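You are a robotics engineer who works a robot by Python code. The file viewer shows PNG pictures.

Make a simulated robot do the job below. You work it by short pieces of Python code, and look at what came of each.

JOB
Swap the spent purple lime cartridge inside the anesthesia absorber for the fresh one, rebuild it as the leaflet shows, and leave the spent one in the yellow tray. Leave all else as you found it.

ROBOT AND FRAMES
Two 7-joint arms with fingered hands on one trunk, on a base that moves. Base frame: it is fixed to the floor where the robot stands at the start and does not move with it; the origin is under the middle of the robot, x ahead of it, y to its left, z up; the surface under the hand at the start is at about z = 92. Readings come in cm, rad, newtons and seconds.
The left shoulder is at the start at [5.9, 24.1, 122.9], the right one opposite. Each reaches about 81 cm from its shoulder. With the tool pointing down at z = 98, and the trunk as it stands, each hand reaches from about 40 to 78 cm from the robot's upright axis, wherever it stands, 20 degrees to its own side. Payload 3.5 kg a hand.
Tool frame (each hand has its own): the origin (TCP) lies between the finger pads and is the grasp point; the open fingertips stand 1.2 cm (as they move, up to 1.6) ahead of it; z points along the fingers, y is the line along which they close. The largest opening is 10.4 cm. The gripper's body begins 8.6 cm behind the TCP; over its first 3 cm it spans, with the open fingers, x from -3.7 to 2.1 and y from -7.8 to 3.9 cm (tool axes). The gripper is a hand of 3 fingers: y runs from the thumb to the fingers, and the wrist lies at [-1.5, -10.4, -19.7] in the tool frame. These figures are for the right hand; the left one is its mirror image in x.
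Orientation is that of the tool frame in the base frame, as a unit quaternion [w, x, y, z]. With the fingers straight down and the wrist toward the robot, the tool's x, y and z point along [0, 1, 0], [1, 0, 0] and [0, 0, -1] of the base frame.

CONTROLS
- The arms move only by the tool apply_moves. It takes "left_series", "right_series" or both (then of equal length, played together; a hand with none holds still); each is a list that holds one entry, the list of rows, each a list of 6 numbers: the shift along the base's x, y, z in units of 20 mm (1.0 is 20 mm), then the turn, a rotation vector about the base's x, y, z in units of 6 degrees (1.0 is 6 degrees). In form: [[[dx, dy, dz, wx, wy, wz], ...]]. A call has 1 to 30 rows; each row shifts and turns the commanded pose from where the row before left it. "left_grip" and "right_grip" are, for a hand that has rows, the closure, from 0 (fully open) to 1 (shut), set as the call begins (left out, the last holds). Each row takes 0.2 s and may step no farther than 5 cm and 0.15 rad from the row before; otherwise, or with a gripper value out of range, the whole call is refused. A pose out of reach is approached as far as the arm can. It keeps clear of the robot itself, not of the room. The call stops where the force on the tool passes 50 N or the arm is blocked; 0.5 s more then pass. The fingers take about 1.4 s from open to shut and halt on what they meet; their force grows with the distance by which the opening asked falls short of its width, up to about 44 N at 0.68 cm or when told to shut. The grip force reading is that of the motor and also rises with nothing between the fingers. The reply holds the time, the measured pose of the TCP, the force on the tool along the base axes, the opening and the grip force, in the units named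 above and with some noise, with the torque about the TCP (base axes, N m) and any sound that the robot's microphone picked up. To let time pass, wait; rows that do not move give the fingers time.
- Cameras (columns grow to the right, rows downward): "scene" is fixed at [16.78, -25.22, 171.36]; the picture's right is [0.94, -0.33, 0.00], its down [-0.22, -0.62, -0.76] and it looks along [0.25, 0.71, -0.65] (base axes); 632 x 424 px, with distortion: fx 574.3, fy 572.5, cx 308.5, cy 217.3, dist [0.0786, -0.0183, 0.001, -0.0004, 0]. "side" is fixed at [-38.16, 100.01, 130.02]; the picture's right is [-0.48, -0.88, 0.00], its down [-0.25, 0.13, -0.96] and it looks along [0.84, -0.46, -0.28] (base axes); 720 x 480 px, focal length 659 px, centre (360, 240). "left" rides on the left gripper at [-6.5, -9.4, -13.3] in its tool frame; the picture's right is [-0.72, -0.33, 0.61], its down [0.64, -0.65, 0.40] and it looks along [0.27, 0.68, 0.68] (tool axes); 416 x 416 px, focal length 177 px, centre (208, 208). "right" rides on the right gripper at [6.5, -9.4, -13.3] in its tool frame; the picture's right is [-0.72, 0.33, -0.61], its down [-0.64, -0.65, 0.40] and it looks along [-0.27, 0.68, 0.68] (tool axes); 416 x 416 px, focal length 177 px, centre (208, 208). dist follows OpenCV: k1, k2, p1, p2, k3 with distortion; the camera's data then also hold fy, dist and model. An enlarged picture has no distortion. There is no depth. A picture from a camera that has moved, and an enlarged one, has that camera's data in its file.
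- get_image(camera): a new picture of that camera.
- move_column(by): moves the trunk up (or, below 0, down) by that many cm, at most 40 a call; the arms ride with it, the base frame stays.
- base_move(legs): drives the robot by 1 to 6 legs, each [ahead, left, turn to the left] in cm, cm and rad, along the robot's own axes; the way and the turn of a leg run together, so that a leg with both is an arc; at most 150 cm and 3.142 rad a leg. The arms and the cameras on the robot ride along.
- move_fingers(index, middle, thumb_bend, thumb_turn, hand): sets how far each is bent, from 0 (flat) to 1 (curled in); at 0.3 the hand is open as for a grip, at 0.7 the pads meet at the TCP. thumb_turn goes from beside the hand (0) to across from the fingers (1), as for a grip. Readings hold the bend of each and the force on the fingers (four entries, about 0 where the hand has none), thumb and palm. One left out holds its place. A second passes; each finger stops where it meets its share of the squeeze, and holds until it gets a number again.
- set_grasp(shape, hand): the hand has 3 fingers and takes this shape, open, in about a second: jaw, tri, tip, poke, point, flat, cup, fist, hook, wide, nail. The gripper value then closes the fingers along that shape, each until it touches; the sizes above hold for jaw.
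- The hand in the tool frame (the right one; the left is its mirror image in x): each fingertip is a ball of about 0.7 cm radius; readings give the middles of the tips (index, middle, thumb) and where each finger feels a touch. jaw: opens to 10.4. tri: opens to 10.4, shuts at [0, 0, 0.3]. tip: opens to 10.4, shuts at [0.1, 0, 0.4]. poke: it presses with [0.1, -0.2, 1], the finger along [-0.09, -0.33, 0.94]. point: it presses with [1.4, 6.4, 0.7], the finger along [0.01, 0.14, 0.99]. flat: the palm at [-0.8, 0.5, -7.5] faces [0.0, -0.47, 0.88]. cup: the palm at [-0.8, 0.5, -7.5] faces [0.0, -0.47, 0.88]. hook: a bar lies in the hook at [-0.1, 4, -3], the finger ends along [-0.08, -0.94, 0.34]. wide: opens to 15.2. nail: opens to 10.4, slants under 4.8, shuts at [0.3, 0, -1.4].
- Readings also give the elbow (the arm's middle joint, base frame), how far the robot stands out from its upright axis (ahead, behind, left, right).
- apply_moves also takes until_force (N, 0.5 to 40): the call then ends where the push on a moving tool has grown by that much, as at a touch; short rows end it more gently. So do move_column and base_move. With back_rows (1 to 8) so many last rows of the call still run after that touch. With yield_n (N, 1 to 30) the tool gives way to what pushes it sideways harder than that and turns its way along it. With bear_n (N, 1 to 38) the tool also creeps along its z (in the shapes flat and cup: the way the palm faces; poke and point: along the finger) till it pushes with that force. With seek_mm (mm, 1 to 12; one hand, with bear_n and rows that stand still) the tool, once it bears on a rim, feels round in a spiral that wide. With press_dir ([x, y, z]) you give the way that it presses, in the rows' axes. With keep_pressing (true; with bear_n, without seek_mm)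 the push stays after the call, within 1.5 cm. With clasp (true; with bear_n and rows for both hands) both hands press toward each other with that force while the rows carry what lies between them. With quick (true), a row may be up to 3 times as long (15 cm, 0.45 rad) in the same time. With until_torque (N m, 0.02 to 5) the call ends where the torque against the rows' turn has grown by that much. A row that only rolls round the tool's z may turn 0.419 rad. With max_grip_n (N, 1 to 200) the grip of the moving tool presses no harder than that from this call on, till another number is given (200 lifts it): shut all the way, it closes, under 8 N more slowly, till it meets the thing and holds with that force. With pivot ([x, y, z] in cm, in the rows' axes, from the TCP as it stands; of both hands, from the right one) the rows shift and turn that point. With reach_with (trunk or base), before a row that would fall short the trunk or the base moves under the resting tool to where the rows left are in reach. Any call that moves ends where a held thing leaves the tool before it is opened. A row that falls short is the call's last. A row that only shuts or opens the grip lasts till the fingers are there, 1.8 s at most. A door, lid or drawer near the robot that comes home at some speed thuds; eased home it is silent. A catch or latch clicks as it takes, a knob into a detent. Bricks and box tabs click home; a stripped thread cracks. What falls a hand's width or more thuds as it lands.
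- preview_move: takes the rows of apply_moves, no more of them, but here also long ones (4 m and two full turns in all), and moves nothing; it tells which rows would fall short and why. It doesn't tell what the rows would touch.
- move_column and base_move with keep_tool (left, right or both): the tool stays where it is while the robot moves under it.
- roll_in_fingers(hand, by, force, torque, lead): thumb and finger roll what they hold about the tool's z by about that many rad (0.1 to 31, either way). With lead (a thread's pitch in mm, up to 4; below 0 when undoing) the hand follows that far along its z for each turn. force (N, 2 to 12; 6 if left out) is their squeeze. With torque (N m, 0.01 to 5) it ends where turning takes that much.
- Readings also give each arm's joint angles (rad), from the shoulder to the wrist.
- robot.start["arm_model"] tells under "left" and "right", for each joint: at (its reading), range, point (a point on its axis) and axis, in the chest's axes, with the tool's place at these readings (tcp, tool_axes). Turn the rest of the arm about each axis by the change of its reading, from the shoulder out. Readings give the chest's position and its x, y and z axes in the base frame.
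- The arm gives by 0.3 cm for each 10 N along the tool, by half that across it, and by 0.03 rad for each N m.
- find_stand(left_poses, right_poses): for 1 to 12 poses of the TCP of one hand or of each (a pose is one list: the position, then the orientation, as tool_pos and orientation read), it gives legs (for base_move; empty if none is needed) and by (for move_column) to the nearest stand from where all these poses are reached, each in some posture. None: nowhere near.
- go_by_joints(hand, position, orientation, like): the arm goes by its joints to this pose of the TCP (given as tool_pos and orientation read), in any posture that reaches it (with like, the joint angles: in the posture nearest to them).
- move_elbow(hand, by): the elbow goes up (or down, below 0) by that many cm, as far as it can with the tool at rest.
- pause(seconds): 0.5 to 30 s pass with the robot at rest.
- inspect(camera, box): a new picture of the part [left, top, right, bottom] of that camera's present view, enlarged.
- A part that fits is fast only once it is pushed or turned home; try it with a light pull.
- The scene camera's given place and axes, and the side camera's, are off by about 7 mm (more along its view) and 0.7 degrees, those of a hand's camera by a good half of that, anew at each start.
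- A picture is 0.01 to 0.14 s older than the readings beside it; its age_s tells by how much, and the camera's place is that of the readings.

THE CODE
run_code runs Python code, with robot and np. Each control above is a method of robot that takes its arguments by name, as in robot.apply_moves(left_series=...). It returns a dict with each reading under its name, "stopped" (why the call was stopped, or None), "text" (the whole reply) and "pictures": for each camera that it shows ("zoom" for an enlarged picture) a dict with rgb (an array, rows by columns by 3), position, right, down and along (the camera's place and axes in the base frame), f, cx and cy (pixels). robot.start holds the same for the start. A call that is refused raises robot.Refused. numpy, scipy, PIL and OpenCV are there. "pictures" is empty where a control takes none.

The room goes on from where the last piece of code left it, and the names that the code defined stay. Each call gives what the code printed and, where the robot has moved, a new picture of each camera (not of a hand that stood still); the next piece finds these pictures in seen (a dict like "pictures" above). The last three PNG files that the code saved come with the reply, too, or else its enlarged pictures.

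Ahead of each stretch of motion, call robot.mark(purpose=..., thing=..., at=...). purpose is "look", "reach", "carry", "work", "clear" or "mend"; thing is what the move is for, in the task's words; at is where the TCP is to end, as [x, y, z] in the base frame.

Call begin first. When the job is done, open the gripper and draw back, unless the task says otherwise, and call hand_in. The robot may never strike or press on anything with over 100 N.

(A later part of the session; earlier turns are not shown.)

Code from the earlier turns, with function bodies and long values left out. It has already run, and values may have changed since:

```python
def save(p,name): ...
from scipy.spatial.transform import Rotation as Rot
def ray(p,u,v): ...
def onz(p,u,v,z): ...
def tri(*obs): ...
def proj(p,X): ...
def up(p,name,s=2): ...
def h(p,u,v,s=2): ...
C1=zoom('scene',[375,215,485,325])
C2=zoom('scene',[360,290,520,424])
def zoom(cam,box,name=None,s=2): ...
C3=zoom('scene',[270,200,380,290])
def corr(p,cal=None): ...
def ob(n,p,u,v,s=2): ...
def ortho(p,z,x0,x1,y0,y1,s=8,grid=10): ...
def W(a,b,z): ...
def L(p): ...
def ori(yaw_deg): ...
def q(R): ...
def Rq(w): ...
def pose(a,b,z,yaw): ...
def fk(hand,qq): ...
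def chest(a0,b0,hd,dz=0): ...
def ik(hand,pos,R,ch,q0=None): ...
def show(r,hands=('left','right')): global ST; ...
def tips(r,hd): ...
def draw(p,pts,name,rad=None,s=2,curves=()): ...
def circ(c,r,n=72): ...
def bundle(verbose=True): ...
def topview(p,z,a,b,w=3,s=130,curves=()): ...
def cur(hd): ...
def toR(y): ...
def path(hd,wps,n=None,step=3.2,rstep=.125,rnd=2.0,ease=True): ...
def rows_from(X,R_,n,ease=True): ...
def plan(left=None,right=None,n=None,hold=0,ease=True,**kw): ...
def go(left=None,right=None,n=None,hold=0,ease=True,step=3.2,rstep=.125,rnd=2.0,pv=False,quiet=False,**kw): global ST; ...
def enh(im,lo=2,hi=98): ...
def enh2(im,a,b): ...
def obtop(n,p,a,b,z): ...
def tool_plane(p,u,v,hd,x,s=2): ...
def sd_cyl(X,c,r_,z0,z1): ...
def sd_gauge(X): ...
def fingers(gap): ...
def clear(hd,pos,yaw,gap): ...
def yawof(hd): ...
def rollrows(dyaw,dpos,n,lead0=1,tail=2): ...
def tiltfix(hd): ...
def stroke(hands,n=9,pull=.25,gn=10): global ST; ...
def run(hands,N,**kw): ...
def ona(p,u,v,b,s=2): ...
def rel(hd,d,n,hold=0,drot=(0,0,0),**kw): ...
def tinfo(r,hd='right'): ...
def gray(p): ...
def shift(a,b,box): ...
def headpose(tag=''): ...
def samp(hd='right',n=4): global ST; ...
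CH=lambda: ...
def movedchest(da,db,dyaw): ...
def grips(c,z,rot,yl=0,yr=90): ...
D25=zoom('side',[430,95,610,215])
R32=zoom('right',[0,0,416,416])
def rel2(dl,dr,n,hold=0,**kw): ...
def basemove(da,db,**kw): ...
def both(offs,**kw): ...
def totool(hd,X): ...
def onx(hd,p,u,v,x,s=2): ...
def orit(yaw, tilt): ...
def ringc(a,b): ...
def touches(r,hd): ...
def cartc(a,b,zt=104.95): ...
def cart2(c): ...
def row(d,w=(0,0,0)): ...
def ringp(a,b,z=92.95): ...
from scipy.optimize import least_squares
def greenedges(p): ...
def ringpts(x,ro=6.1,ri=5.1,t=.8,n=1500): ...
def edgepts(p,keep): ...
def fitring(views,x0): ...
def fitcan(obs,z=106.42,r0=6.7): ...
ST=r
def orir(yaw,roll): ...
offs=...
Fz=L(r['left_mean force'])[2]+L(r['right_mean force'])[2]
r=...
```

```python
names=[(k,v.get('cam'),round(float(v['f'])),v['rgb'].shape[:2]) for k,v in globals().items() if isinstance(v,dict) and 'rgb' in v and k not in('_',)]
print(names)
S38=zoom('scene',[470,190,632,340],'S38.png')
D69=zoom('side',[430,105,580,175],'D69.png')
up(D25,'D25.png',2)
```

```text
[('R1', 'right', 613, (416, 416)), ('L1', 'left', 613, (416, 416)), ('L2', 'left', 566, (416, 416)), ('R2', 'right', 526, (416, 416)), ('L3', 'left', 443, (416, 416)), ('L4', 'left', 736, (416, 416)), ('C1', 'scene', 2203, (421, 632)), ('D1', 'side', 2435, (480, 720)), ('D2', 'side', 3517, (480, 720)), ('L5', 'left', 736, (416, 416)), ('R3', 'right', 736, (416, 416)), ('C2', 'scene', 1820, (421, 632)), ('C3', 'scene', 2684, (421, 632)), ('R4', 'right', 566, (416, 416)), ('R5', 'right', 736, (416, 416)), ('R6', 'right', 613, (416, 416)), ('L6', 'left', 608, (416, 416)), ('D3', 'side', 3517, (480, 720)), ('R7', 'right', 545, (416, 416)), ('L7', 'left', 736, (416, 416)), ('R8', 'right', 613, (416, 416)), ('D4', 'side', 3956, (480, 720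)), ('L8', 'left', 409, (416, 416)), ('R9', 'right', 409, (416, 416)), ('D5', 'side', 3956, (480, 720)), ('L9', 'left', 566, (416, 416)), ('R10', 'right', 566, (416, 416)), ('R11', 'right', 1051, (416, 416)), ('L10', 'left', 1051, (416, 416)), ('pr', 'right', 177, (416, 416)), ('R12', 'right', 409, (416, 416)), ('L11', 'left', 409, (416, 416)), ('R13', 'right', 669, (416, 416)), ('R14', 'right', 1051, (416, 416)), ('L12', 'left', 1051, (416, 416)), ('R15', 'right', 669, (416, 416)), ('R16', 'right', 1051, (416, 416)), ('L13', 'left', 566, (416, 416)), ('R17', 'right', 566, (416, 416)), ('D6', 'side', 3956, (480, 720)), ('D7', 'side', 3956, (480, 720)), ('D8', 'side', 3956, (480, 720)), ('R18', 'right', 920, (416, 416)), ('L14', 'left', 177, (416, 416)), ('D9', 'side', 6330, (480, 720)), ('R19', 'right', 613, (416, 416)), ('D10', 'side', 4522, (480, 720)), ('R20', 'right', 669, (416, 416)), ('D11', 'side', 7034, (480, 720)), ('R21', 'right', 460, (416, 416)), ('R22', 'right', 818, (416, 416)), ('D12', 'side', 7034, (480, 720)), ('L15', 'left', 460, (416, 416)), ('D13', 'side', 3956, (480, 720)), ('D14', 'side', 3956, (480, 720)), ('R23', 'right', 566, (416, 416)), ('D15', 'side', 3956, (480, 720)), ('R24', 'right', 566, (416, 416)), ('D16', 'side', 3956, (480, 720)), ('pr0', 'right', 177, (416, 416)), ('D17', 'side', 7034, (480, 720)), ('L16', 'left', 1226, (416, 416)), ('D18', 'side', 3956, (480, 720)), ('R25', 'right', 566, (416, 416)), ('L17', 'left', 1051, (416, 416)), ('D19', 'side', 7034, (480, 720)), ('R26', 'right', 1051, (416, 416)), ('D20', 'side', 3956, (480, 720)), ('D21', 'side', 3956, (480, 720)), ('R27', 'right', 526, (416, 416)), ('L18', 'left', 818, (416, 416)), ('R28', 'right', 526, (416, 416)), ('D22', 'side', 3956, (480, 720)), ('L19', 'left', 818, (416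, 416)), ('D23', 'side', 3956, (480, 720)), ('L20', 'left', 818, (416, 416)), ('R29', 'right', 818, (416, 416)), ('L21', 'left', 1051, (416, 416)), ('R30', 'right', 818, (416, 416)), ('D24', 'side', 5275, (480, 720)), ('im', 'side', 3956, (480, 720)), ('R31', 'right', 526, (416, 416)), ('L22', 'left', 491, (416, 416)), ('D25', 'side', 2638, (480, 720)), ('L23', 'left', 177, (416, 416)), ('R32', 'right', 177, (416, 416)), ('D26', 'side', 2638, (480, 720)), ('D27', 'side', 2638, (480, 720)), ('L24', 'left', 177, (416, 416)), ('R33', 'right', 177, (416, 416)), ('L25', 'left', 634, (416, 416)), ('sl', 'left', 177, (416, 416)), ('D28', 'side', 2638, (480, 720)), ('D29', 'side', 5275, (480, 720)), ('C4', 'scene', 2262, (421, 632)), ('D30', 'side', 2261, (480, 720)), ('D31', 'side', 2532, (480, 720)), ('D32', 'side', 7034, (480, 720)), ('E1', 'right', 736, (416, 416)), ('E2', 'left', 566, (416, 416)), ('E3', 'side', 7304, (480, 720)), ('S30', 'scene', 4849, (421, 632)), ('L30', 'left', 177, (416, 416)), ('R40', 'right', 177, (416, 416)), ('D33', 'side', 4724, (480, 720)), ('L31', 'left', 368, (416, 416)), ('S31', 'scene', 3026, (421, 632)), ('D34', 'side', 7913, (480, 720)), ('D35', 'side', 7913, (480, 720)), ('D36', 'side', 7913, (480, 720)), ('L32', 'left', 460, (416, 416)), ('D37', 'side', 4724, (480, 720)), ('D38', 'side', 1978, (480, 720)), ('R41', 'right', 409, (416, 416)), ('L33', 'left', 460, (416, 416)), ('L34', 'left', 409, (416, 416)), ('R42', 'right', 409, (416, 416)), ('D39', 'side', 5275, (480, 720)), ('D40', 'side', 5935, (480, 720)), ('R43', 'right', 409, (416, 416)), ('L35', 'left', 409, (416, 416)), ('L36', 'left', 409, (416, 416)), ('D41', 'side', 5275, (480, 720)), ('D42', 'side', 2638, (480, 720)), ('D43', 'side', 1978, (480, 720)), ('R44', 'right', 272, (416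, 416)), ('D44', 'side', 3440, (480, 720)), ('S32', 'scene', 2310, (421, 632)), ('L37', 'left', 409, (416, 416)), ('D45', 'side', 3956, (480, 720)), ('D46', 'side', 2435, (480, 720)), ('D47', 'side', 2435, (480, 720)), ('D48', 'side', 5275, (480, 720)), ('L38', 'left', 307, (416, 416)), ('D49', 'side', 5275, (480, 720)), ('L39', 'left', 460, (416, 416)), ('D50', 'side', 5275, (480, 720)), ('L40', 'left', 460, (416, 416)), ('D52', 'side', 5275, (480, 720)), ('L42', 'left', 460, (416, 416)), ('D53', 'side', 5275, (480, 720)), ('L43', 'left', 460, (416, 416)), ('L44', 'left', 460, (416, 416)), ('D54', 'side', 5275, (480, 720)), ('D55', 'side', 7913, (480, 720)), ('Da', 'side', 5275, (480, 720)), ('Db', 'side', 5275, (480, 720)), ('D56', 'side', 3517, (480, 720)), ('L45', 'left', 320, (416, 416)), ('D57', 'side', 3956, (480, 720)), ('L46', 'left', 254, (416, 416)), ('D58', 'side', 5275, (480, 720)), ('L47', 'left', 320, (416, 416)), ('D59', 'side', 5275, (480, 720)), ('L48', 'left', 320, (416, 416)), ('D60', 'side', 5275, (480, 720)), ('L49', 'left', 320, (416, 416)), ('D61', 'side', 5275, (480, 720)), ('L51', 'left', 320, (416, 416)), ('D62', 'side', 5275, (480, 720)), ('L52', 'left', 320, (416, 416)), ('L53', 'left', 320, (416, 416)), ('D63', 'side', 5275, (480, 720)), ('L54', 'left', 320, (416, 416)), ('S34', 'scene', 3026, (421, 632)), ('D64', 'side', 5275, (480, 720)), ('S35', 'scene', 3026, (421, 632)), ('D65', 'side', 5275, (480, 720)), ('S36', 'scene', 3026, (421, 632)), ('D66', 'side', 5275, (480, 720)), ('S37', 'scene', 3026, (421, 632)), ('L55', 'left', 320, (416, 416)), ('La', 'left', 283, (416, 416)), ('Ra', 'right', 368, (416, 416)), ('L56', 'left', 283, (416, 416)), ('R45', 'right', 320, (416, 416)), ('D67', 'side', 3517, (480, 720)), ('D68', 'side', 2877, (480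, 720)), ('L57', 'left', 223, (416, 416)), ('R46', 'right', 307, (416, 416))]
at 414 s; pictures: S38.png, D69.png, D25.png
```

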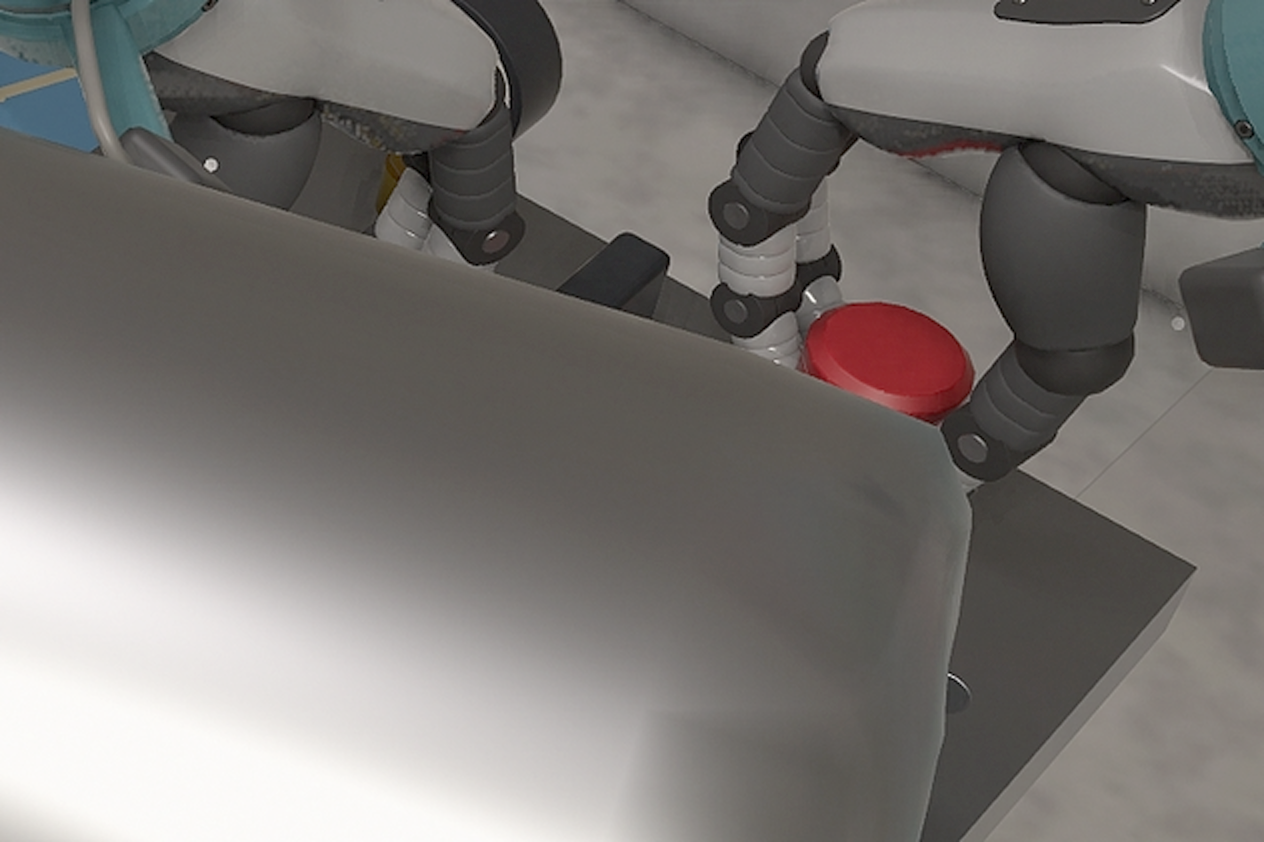

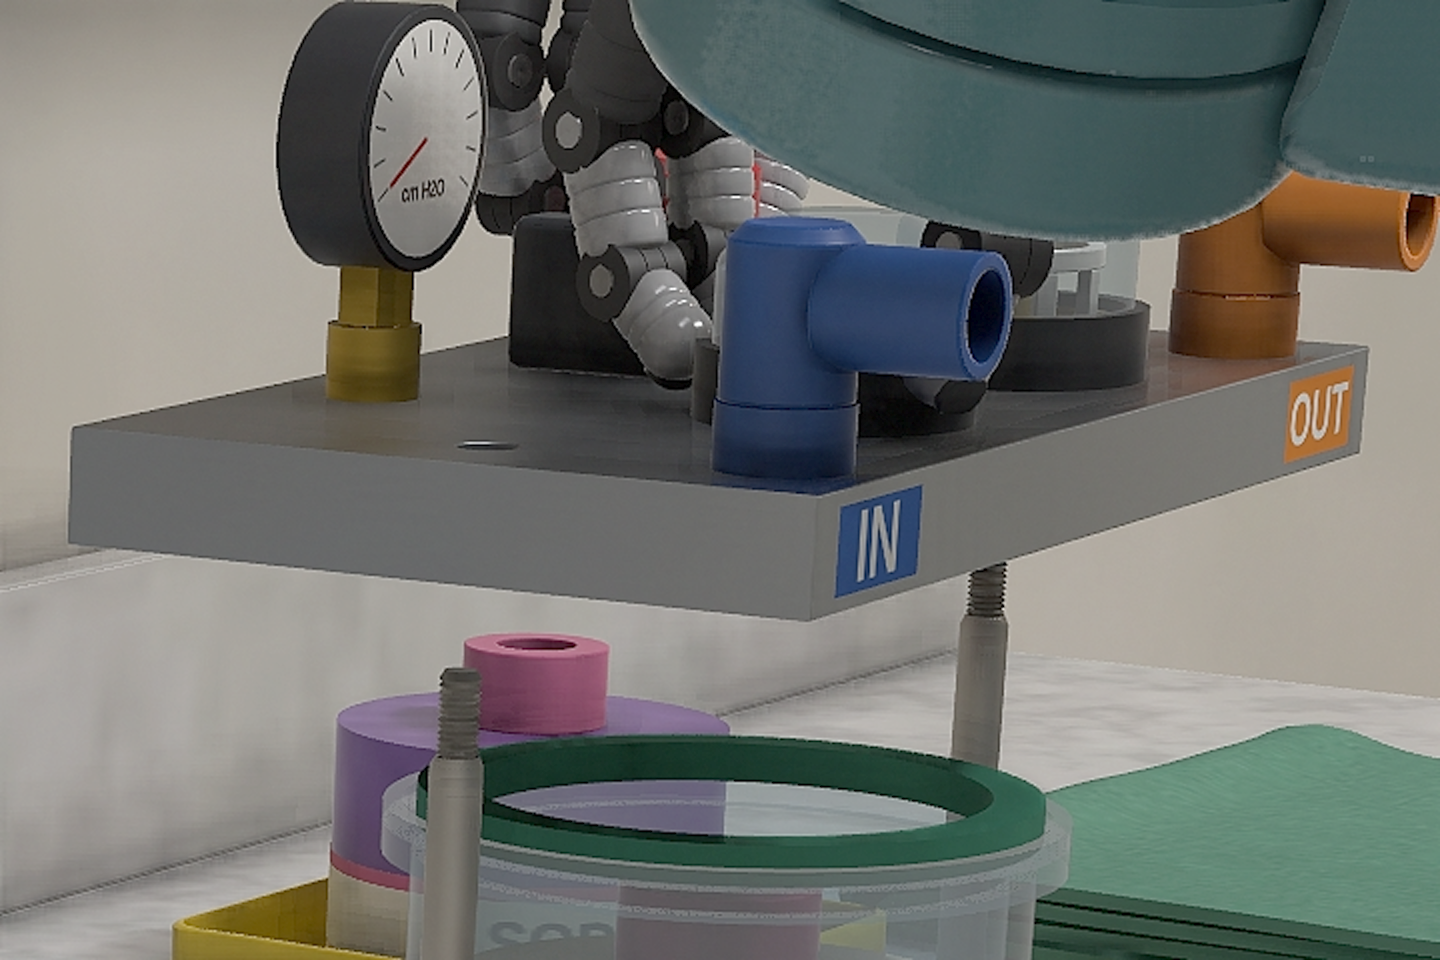

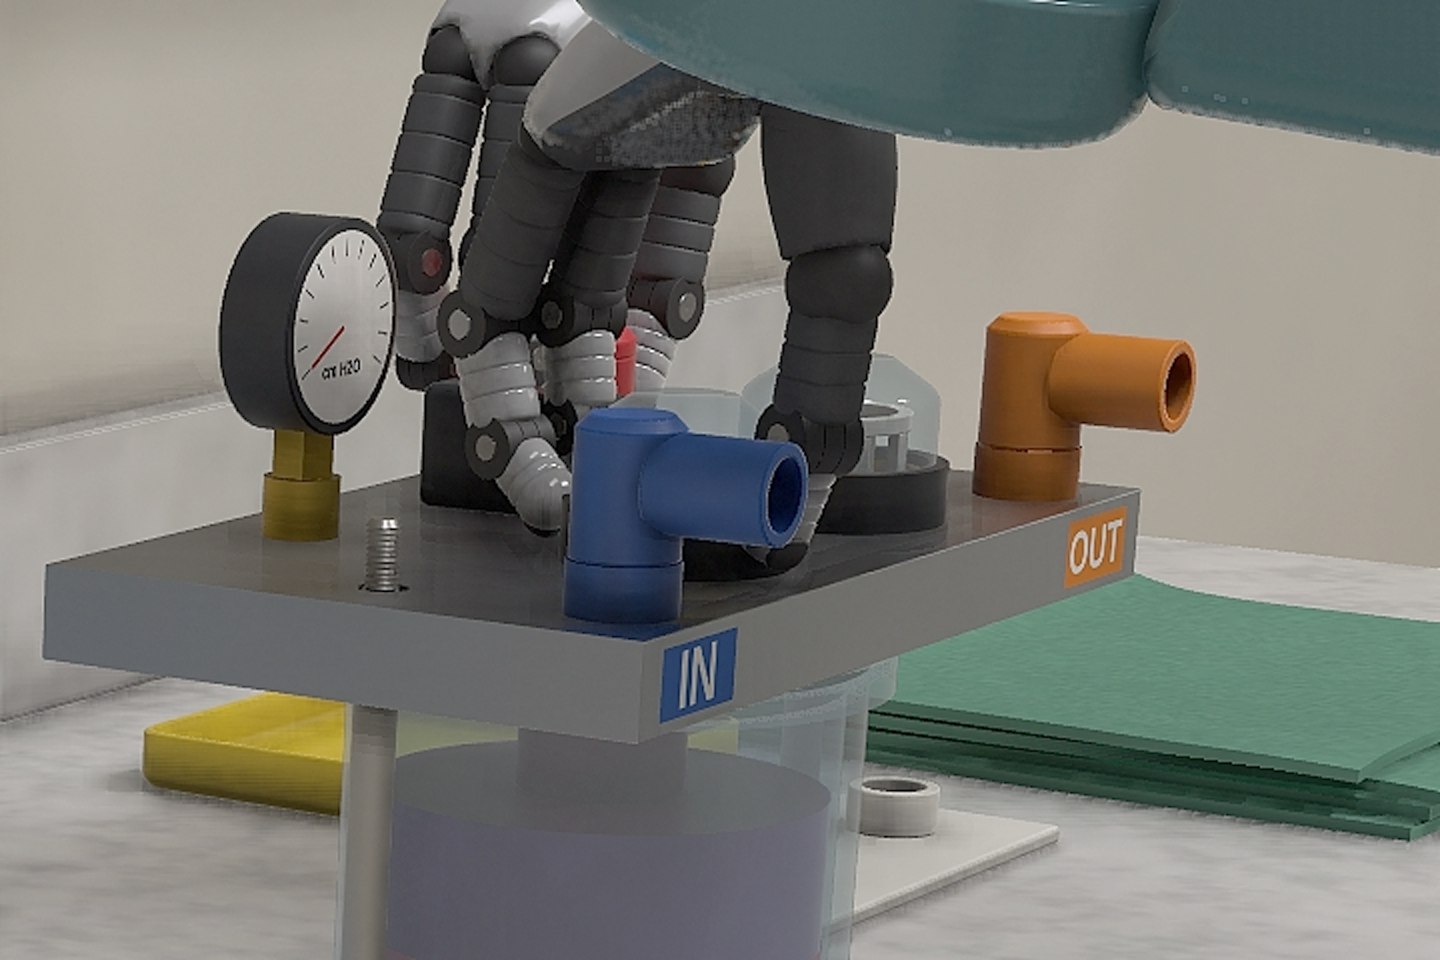

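```python
up(C1,'C1.png',2); up(C2,'C2.png',2); up(C3,'C3.png',2)
```

```text
at 414 s; pictures: C1.png, C2.png, C3.png
```

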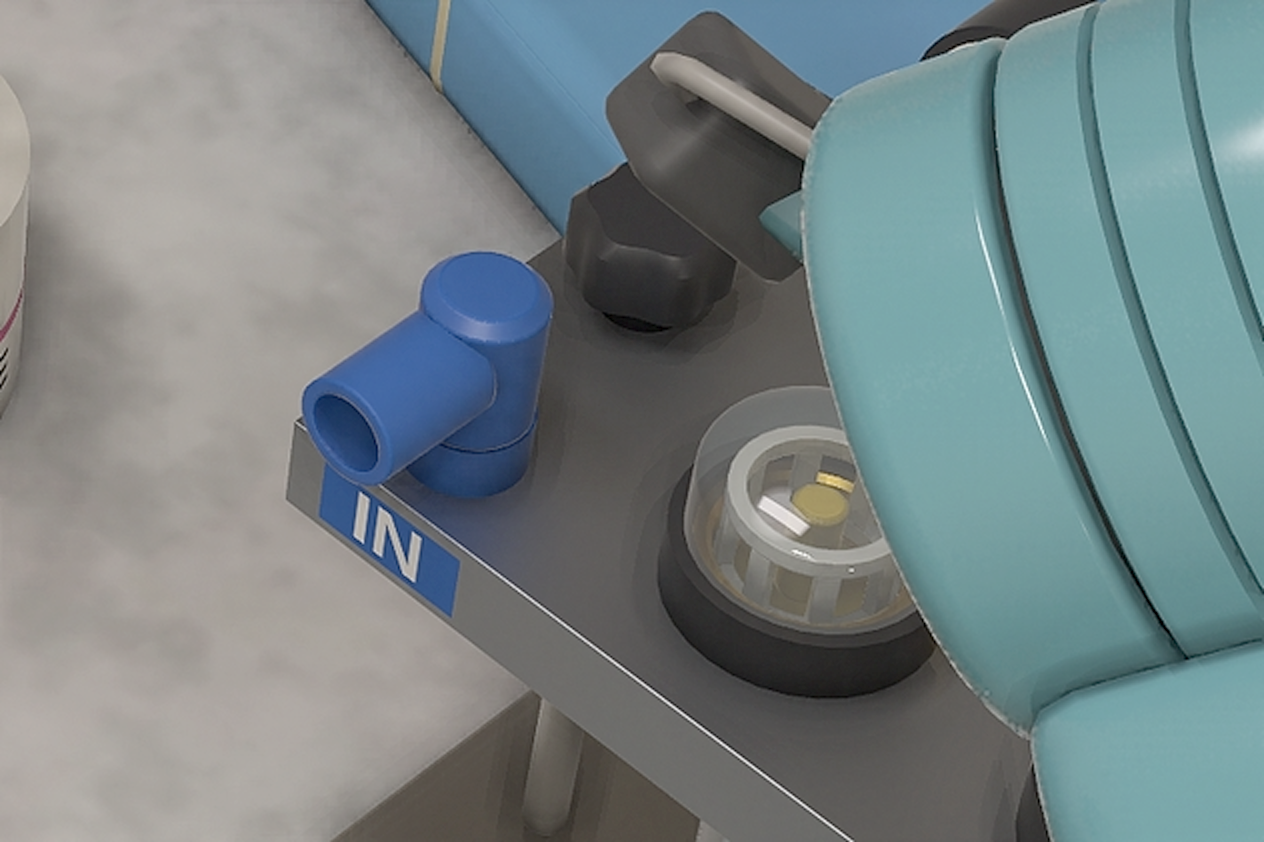

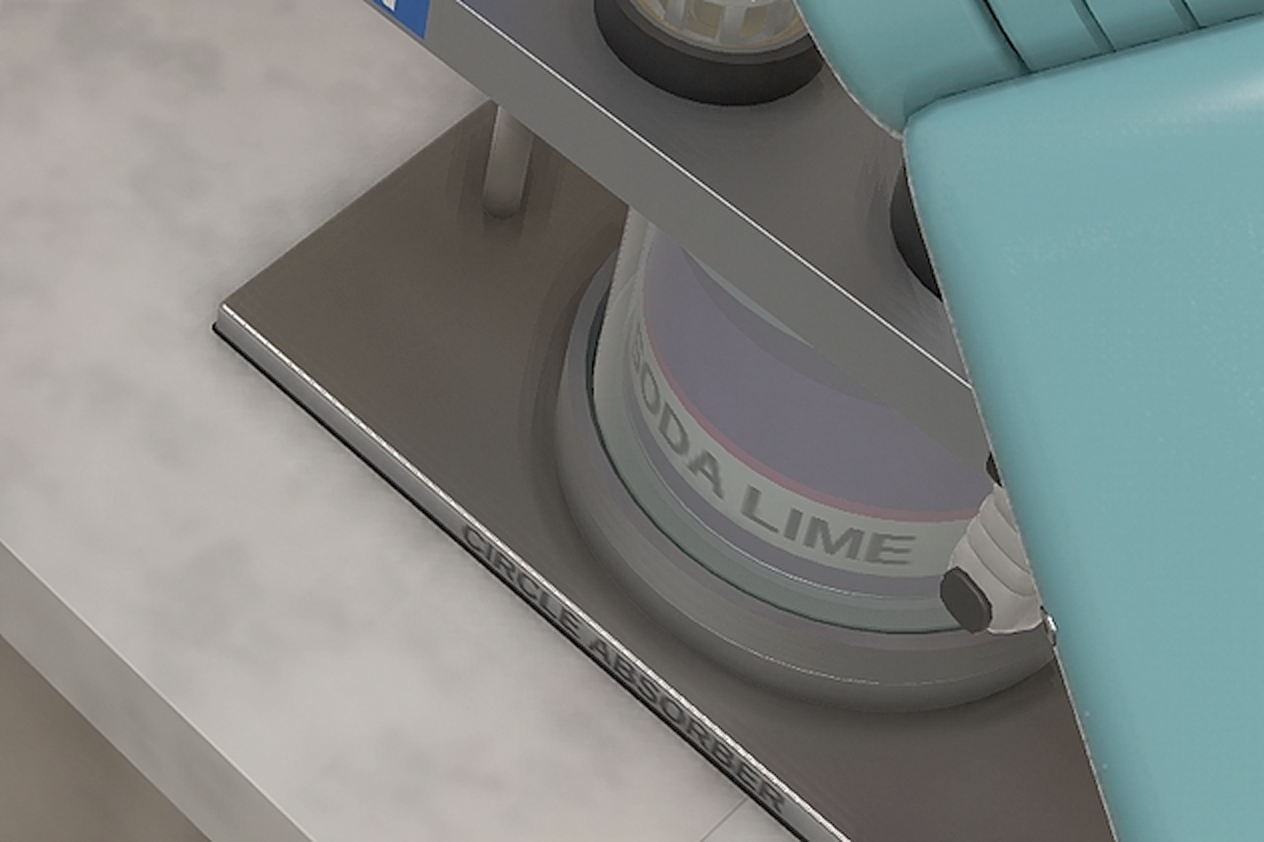

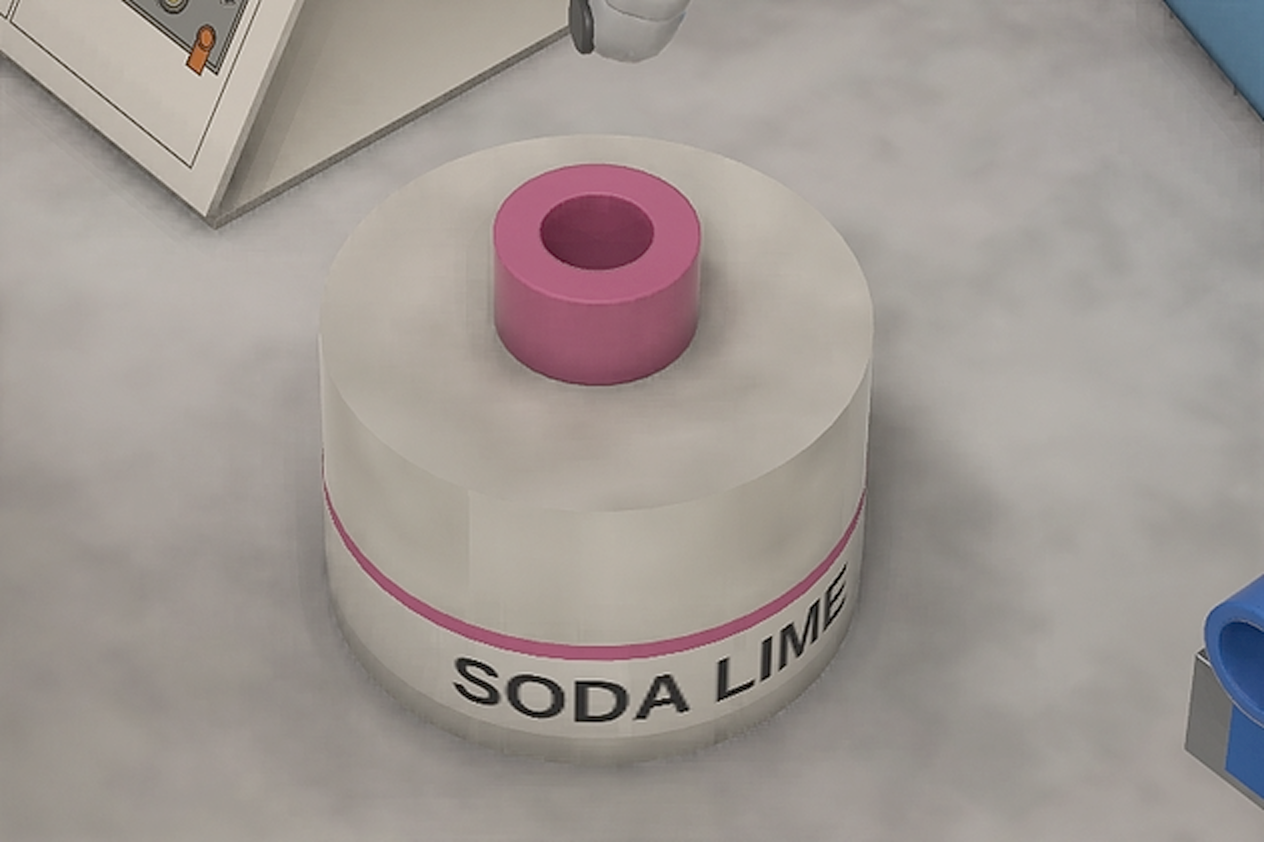

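```python
def pts_plate(dim,pose):
    La,Lb,T,hb=dim; c=W(*pose[:3]); R=Rot.from_rotvec(W(*pose[3:6]))
    loc={'FLt':(La,Lb,0),'FLb':(La,Lb,-T),'NLt':(-La,Lb,0),'NLb':(-La,Lb,-T),'NRt':(-La,-Lb,0),'NRb':(-La,-Lb,-T),'FRt':(La,-Lb,0),'FRb':(La,-Lb,-T),'HL':(0,hb,0),'HR':(0,-hb,0),'HLb':(0,hb,-T),'HRb':(0,-hb,-T)}
    return {k:c+R.apply(W(*v)) for k,v in loc.items()}
obs0=[(D25,{'FLt':(47,565),'FLb':(43,658),'NLt':(646,641),'NLb':(638,743),'NRt':(1140,490),'NRb':(1133,578),'HL':(383,587)},1),(C1,{'NLt':(298,421),'NLb':(286,499)},.5)]
obs1=[(D69,{'FLt':(73,428),'FLb':(68,542),'NLt':(820,494),'NLb':(811,621),'NRt':(1368,347),'NRb':(1360,451),'HL':(487,445)},1),(S38,{'FRt':(1197,568)},.5)]
def resid(dim,pose,obs):
    P=pts_plate(dim,pose); o=[]
    for p,d,w in obs:
        for k,uv in d.items(): o+=list(w*((proj(corr(p),P[k])[0]+.5)*2-.5-np.array(uv)))
    return o
def f(x):
    dim=[x[0],x[1],x[2],10.85]
    return np.array(resid(dim,[x[3],x[4],x[5],0,0,x[6]],obs0)+resid(dim,x[7:13],obs1))
s=least_squares(f,[7.7,13.3,2.1,60,-5.7,109.15,0,60,-5.6,114.9,0,0,0],x_scale=[1]*6+[.05]+[1]*3+[.05]*3)
np.set_printoptions(precision=3,suppress=True)
print(s.x,np.round(s.fun,1)); dimP=[*s.x[:3],10.85]; pose0=[*s.x[3:6],0,0,s.x[6]]
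P0=pts_plate(dimP,pose0); P1=pts_plate(dimP,s.x[7:13])
cov=np.linalg.inv(s.jac.T@s.jac)*1.5**2; print('sd',np.sqrt(np.diag(cov)))
for k in ('HLb','HRb'): print(k,L(P0[k]),L(P1[k]),L(P1[k]-P0[k]))
print('tilt deg',np.degrees(s.x[10:13]),np.degrees(s.x[6]))
Rn=robot.get_image(camera='right')['pictures']['right']; Rn['cam']='right'; Ln=robot.get_image(camera='left')['pictures']['left']; Ln['cam']='left'
def outline(P): return [np.array([P[k] for k in ('FLt','NLt','NRt','FRt','FLt')]),circ(P['HL'],.63),circ(P['HR'],.63)]
draw(R32,[],'R32o.png',curves=outline(P0),s=3); draw(Rn,[],'Rno.png',curves=outline(P1),s=3)
```

```text
[  7.548  12.913   2.187  59.967  -5.624 109.157   0.007  60.315  -6.019 114.846  -0.004  -0.001   0.044] [-1.4 -1.5 -0.2 -0.2 -1.2  2.1  0.4  1.7  1.3 -3.4  0.5 -3.7 -1.8  1.4 -1.5  3.3 -0.1  2.9  0.3 -1.7  2.   0.4 -0.9  0.9  0.3 -1.   0.2 -1.8 -1.1
  1.2 -1.1  1.4 -1.   1.1]
sd [0.013 0.041 0.017 0.026 0.047 0.016 0.002 0.035 0.058 0.018 0.001 0.002 0.002]
HLb [ 59.889   5.225 106.97 ] [ 59.835   4.812 112.62 ] [-0.054 -0.413  5.65 ]
HRb [ 60.045 -16.474 106.97 ] [ 60.799 -16.866 112.698] [ 0.755 -0.392  5.728]
tilt deg [-0.204 -0.051  2.547] 0.41218781029060214
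at 414 s; pictures: R32o.png, Rno.png
```

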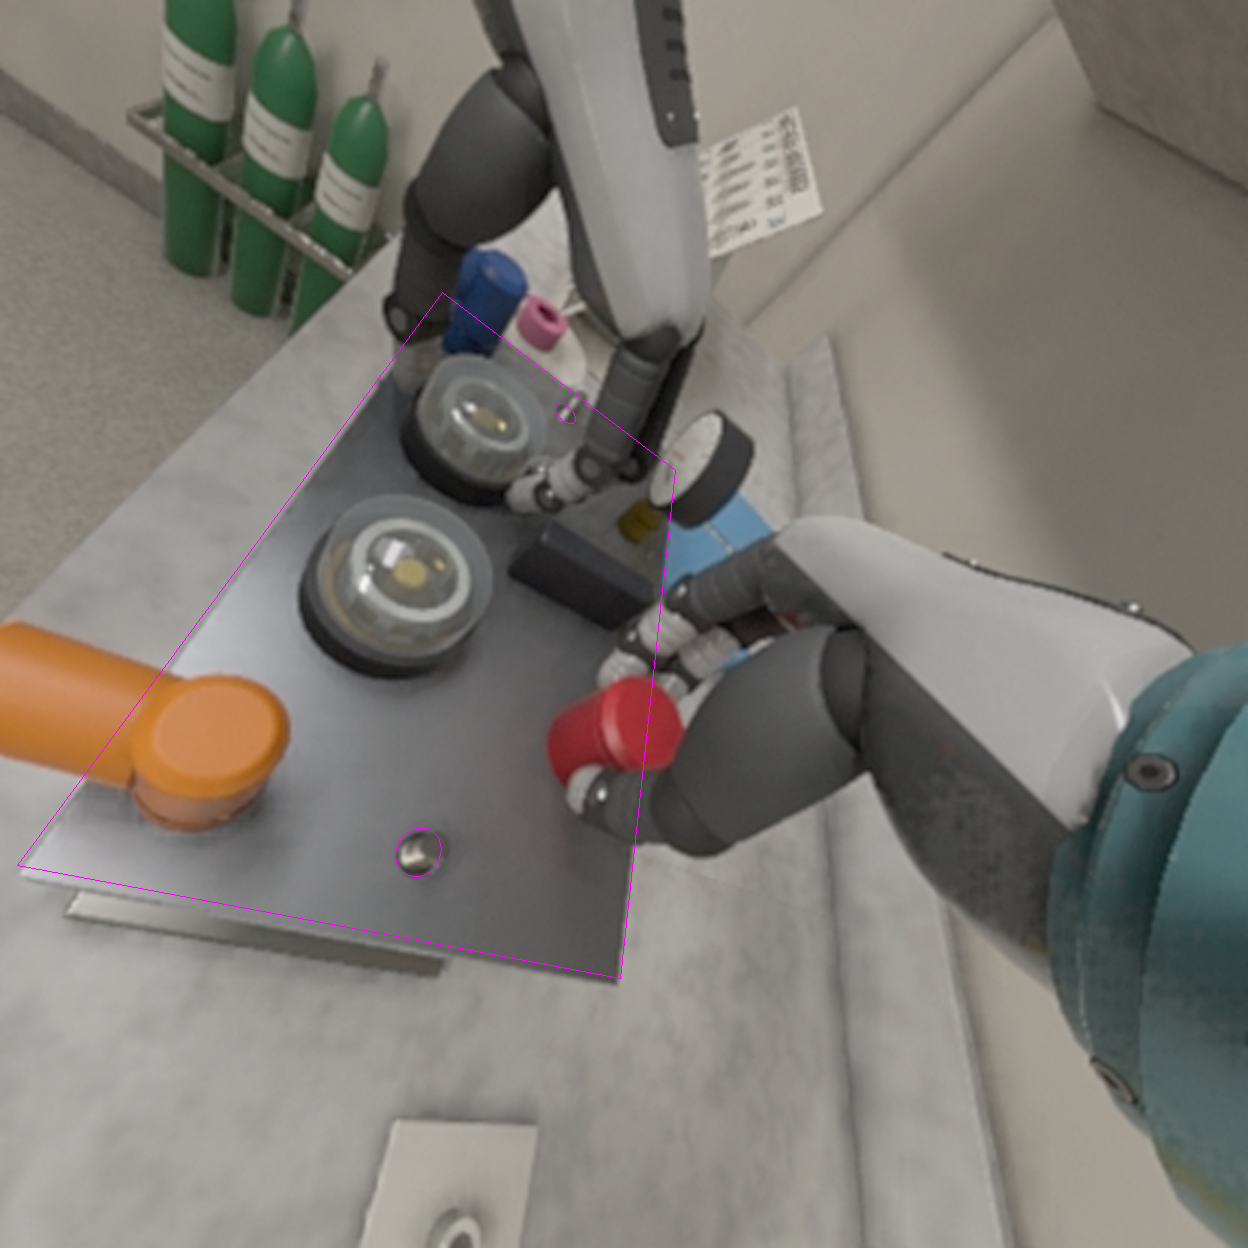

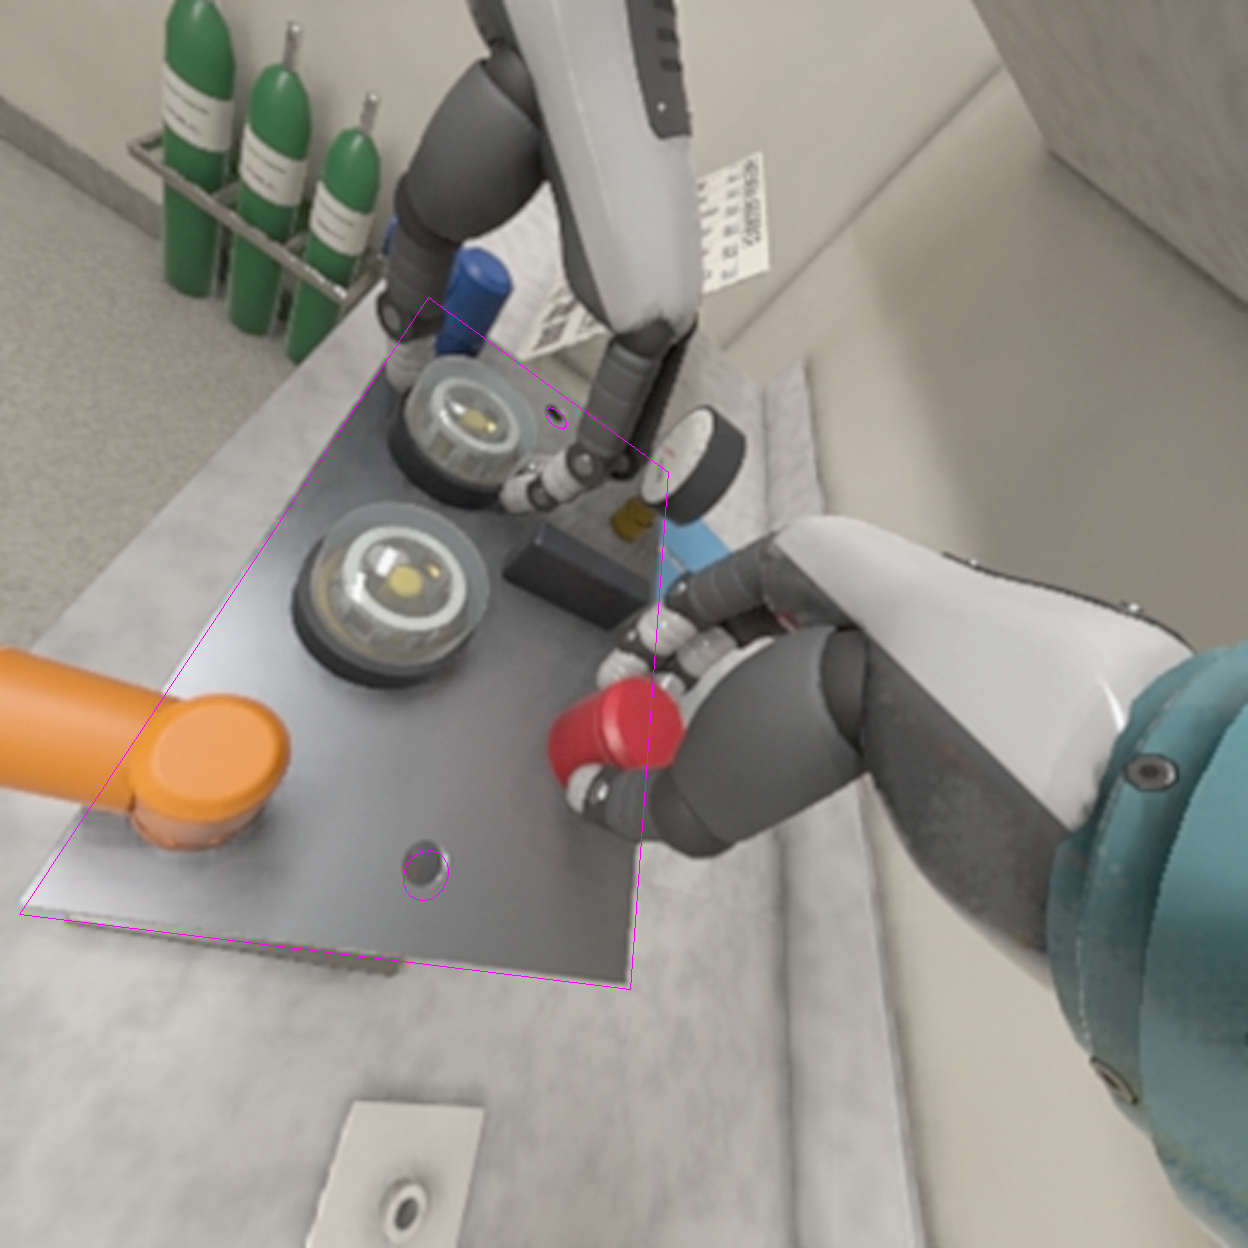

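```python
def headmove(dyaw,d,n,hold=0,c=(60.1,-5.8),**kw):
    Rz=Rot.from_rotvec([0,0,np.radians(dyaw)]); ds=[]
    for hd in ('left','right'):
        p=cur(hd)[0]-np.array([*c,0]); ds.append(list(Rz.apply(p)-p+np.array(d))+[0,0,dyaw])
    return rel2(ds[0],ds[1],n,hold,**kw)
r=headmove(-2.1,(-.17,.2,-1.6),4,hold=2)
D70=zoom('side',[430,105,580,175],'D70.png')
R47=zoom('right',[110,255,175,320],'R47.png')
S39=zoom('scene',[470,190,632,340],'S39.png')
```

```text
t 416.3 stopped: None
left L [ 56.295  -0.995 115.12 ] yaw -16.8 z [-0.002, 0.004, -1.0] F [ 0.894 -0.459 -7.5  ] M [-0.048 -0.013  0.03 ] gap 4.08 gf 20.1 ff [9.1, 10.9, 0.1, 0.1, 18.6, 0.0]
   tips [[-0.89, 3.11, 0.39], [0.76, 2.87, 0.29], [-0.02, -2.76, 0.27]] q [1.75, 0.77, -1.23, 2.19, 1.3, -1.51, 0.99]
right L [ 64.563 -11.453 115.6  ] yaw 73.0 z [-0.003, -0.001, -1.0] F [-1.044  0.625 -6.6  ] M [-0.036  0.046 -0.08 ] gap 2.71 gf 20.2 ff [8.2, 9.9, 0.0, 0.0, 17.3, 0.0]
   tips [[0.93, 2.03, 0.37], [-0.85, 2.13, 0.41], [-0.05, -2.19, 0.28]] q [1.77, 0.4, -1.32, 1.53, 1.66, -1.22, -0.0]
  | left joints allow a turn about the tool's z of: [3.491, -2.618] / right joints allow a turn about the tool's z of: [2.618, -1.222] / stops so far: 1, the hardest at 89 N
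   mean left [ 0.282 -0.787 -6.85 ]
   mean right [-0.687  0.603 -5.65 ]
at 416 s; pictures: scene, right, left, side, D70.png, R47.png, S39.png
```

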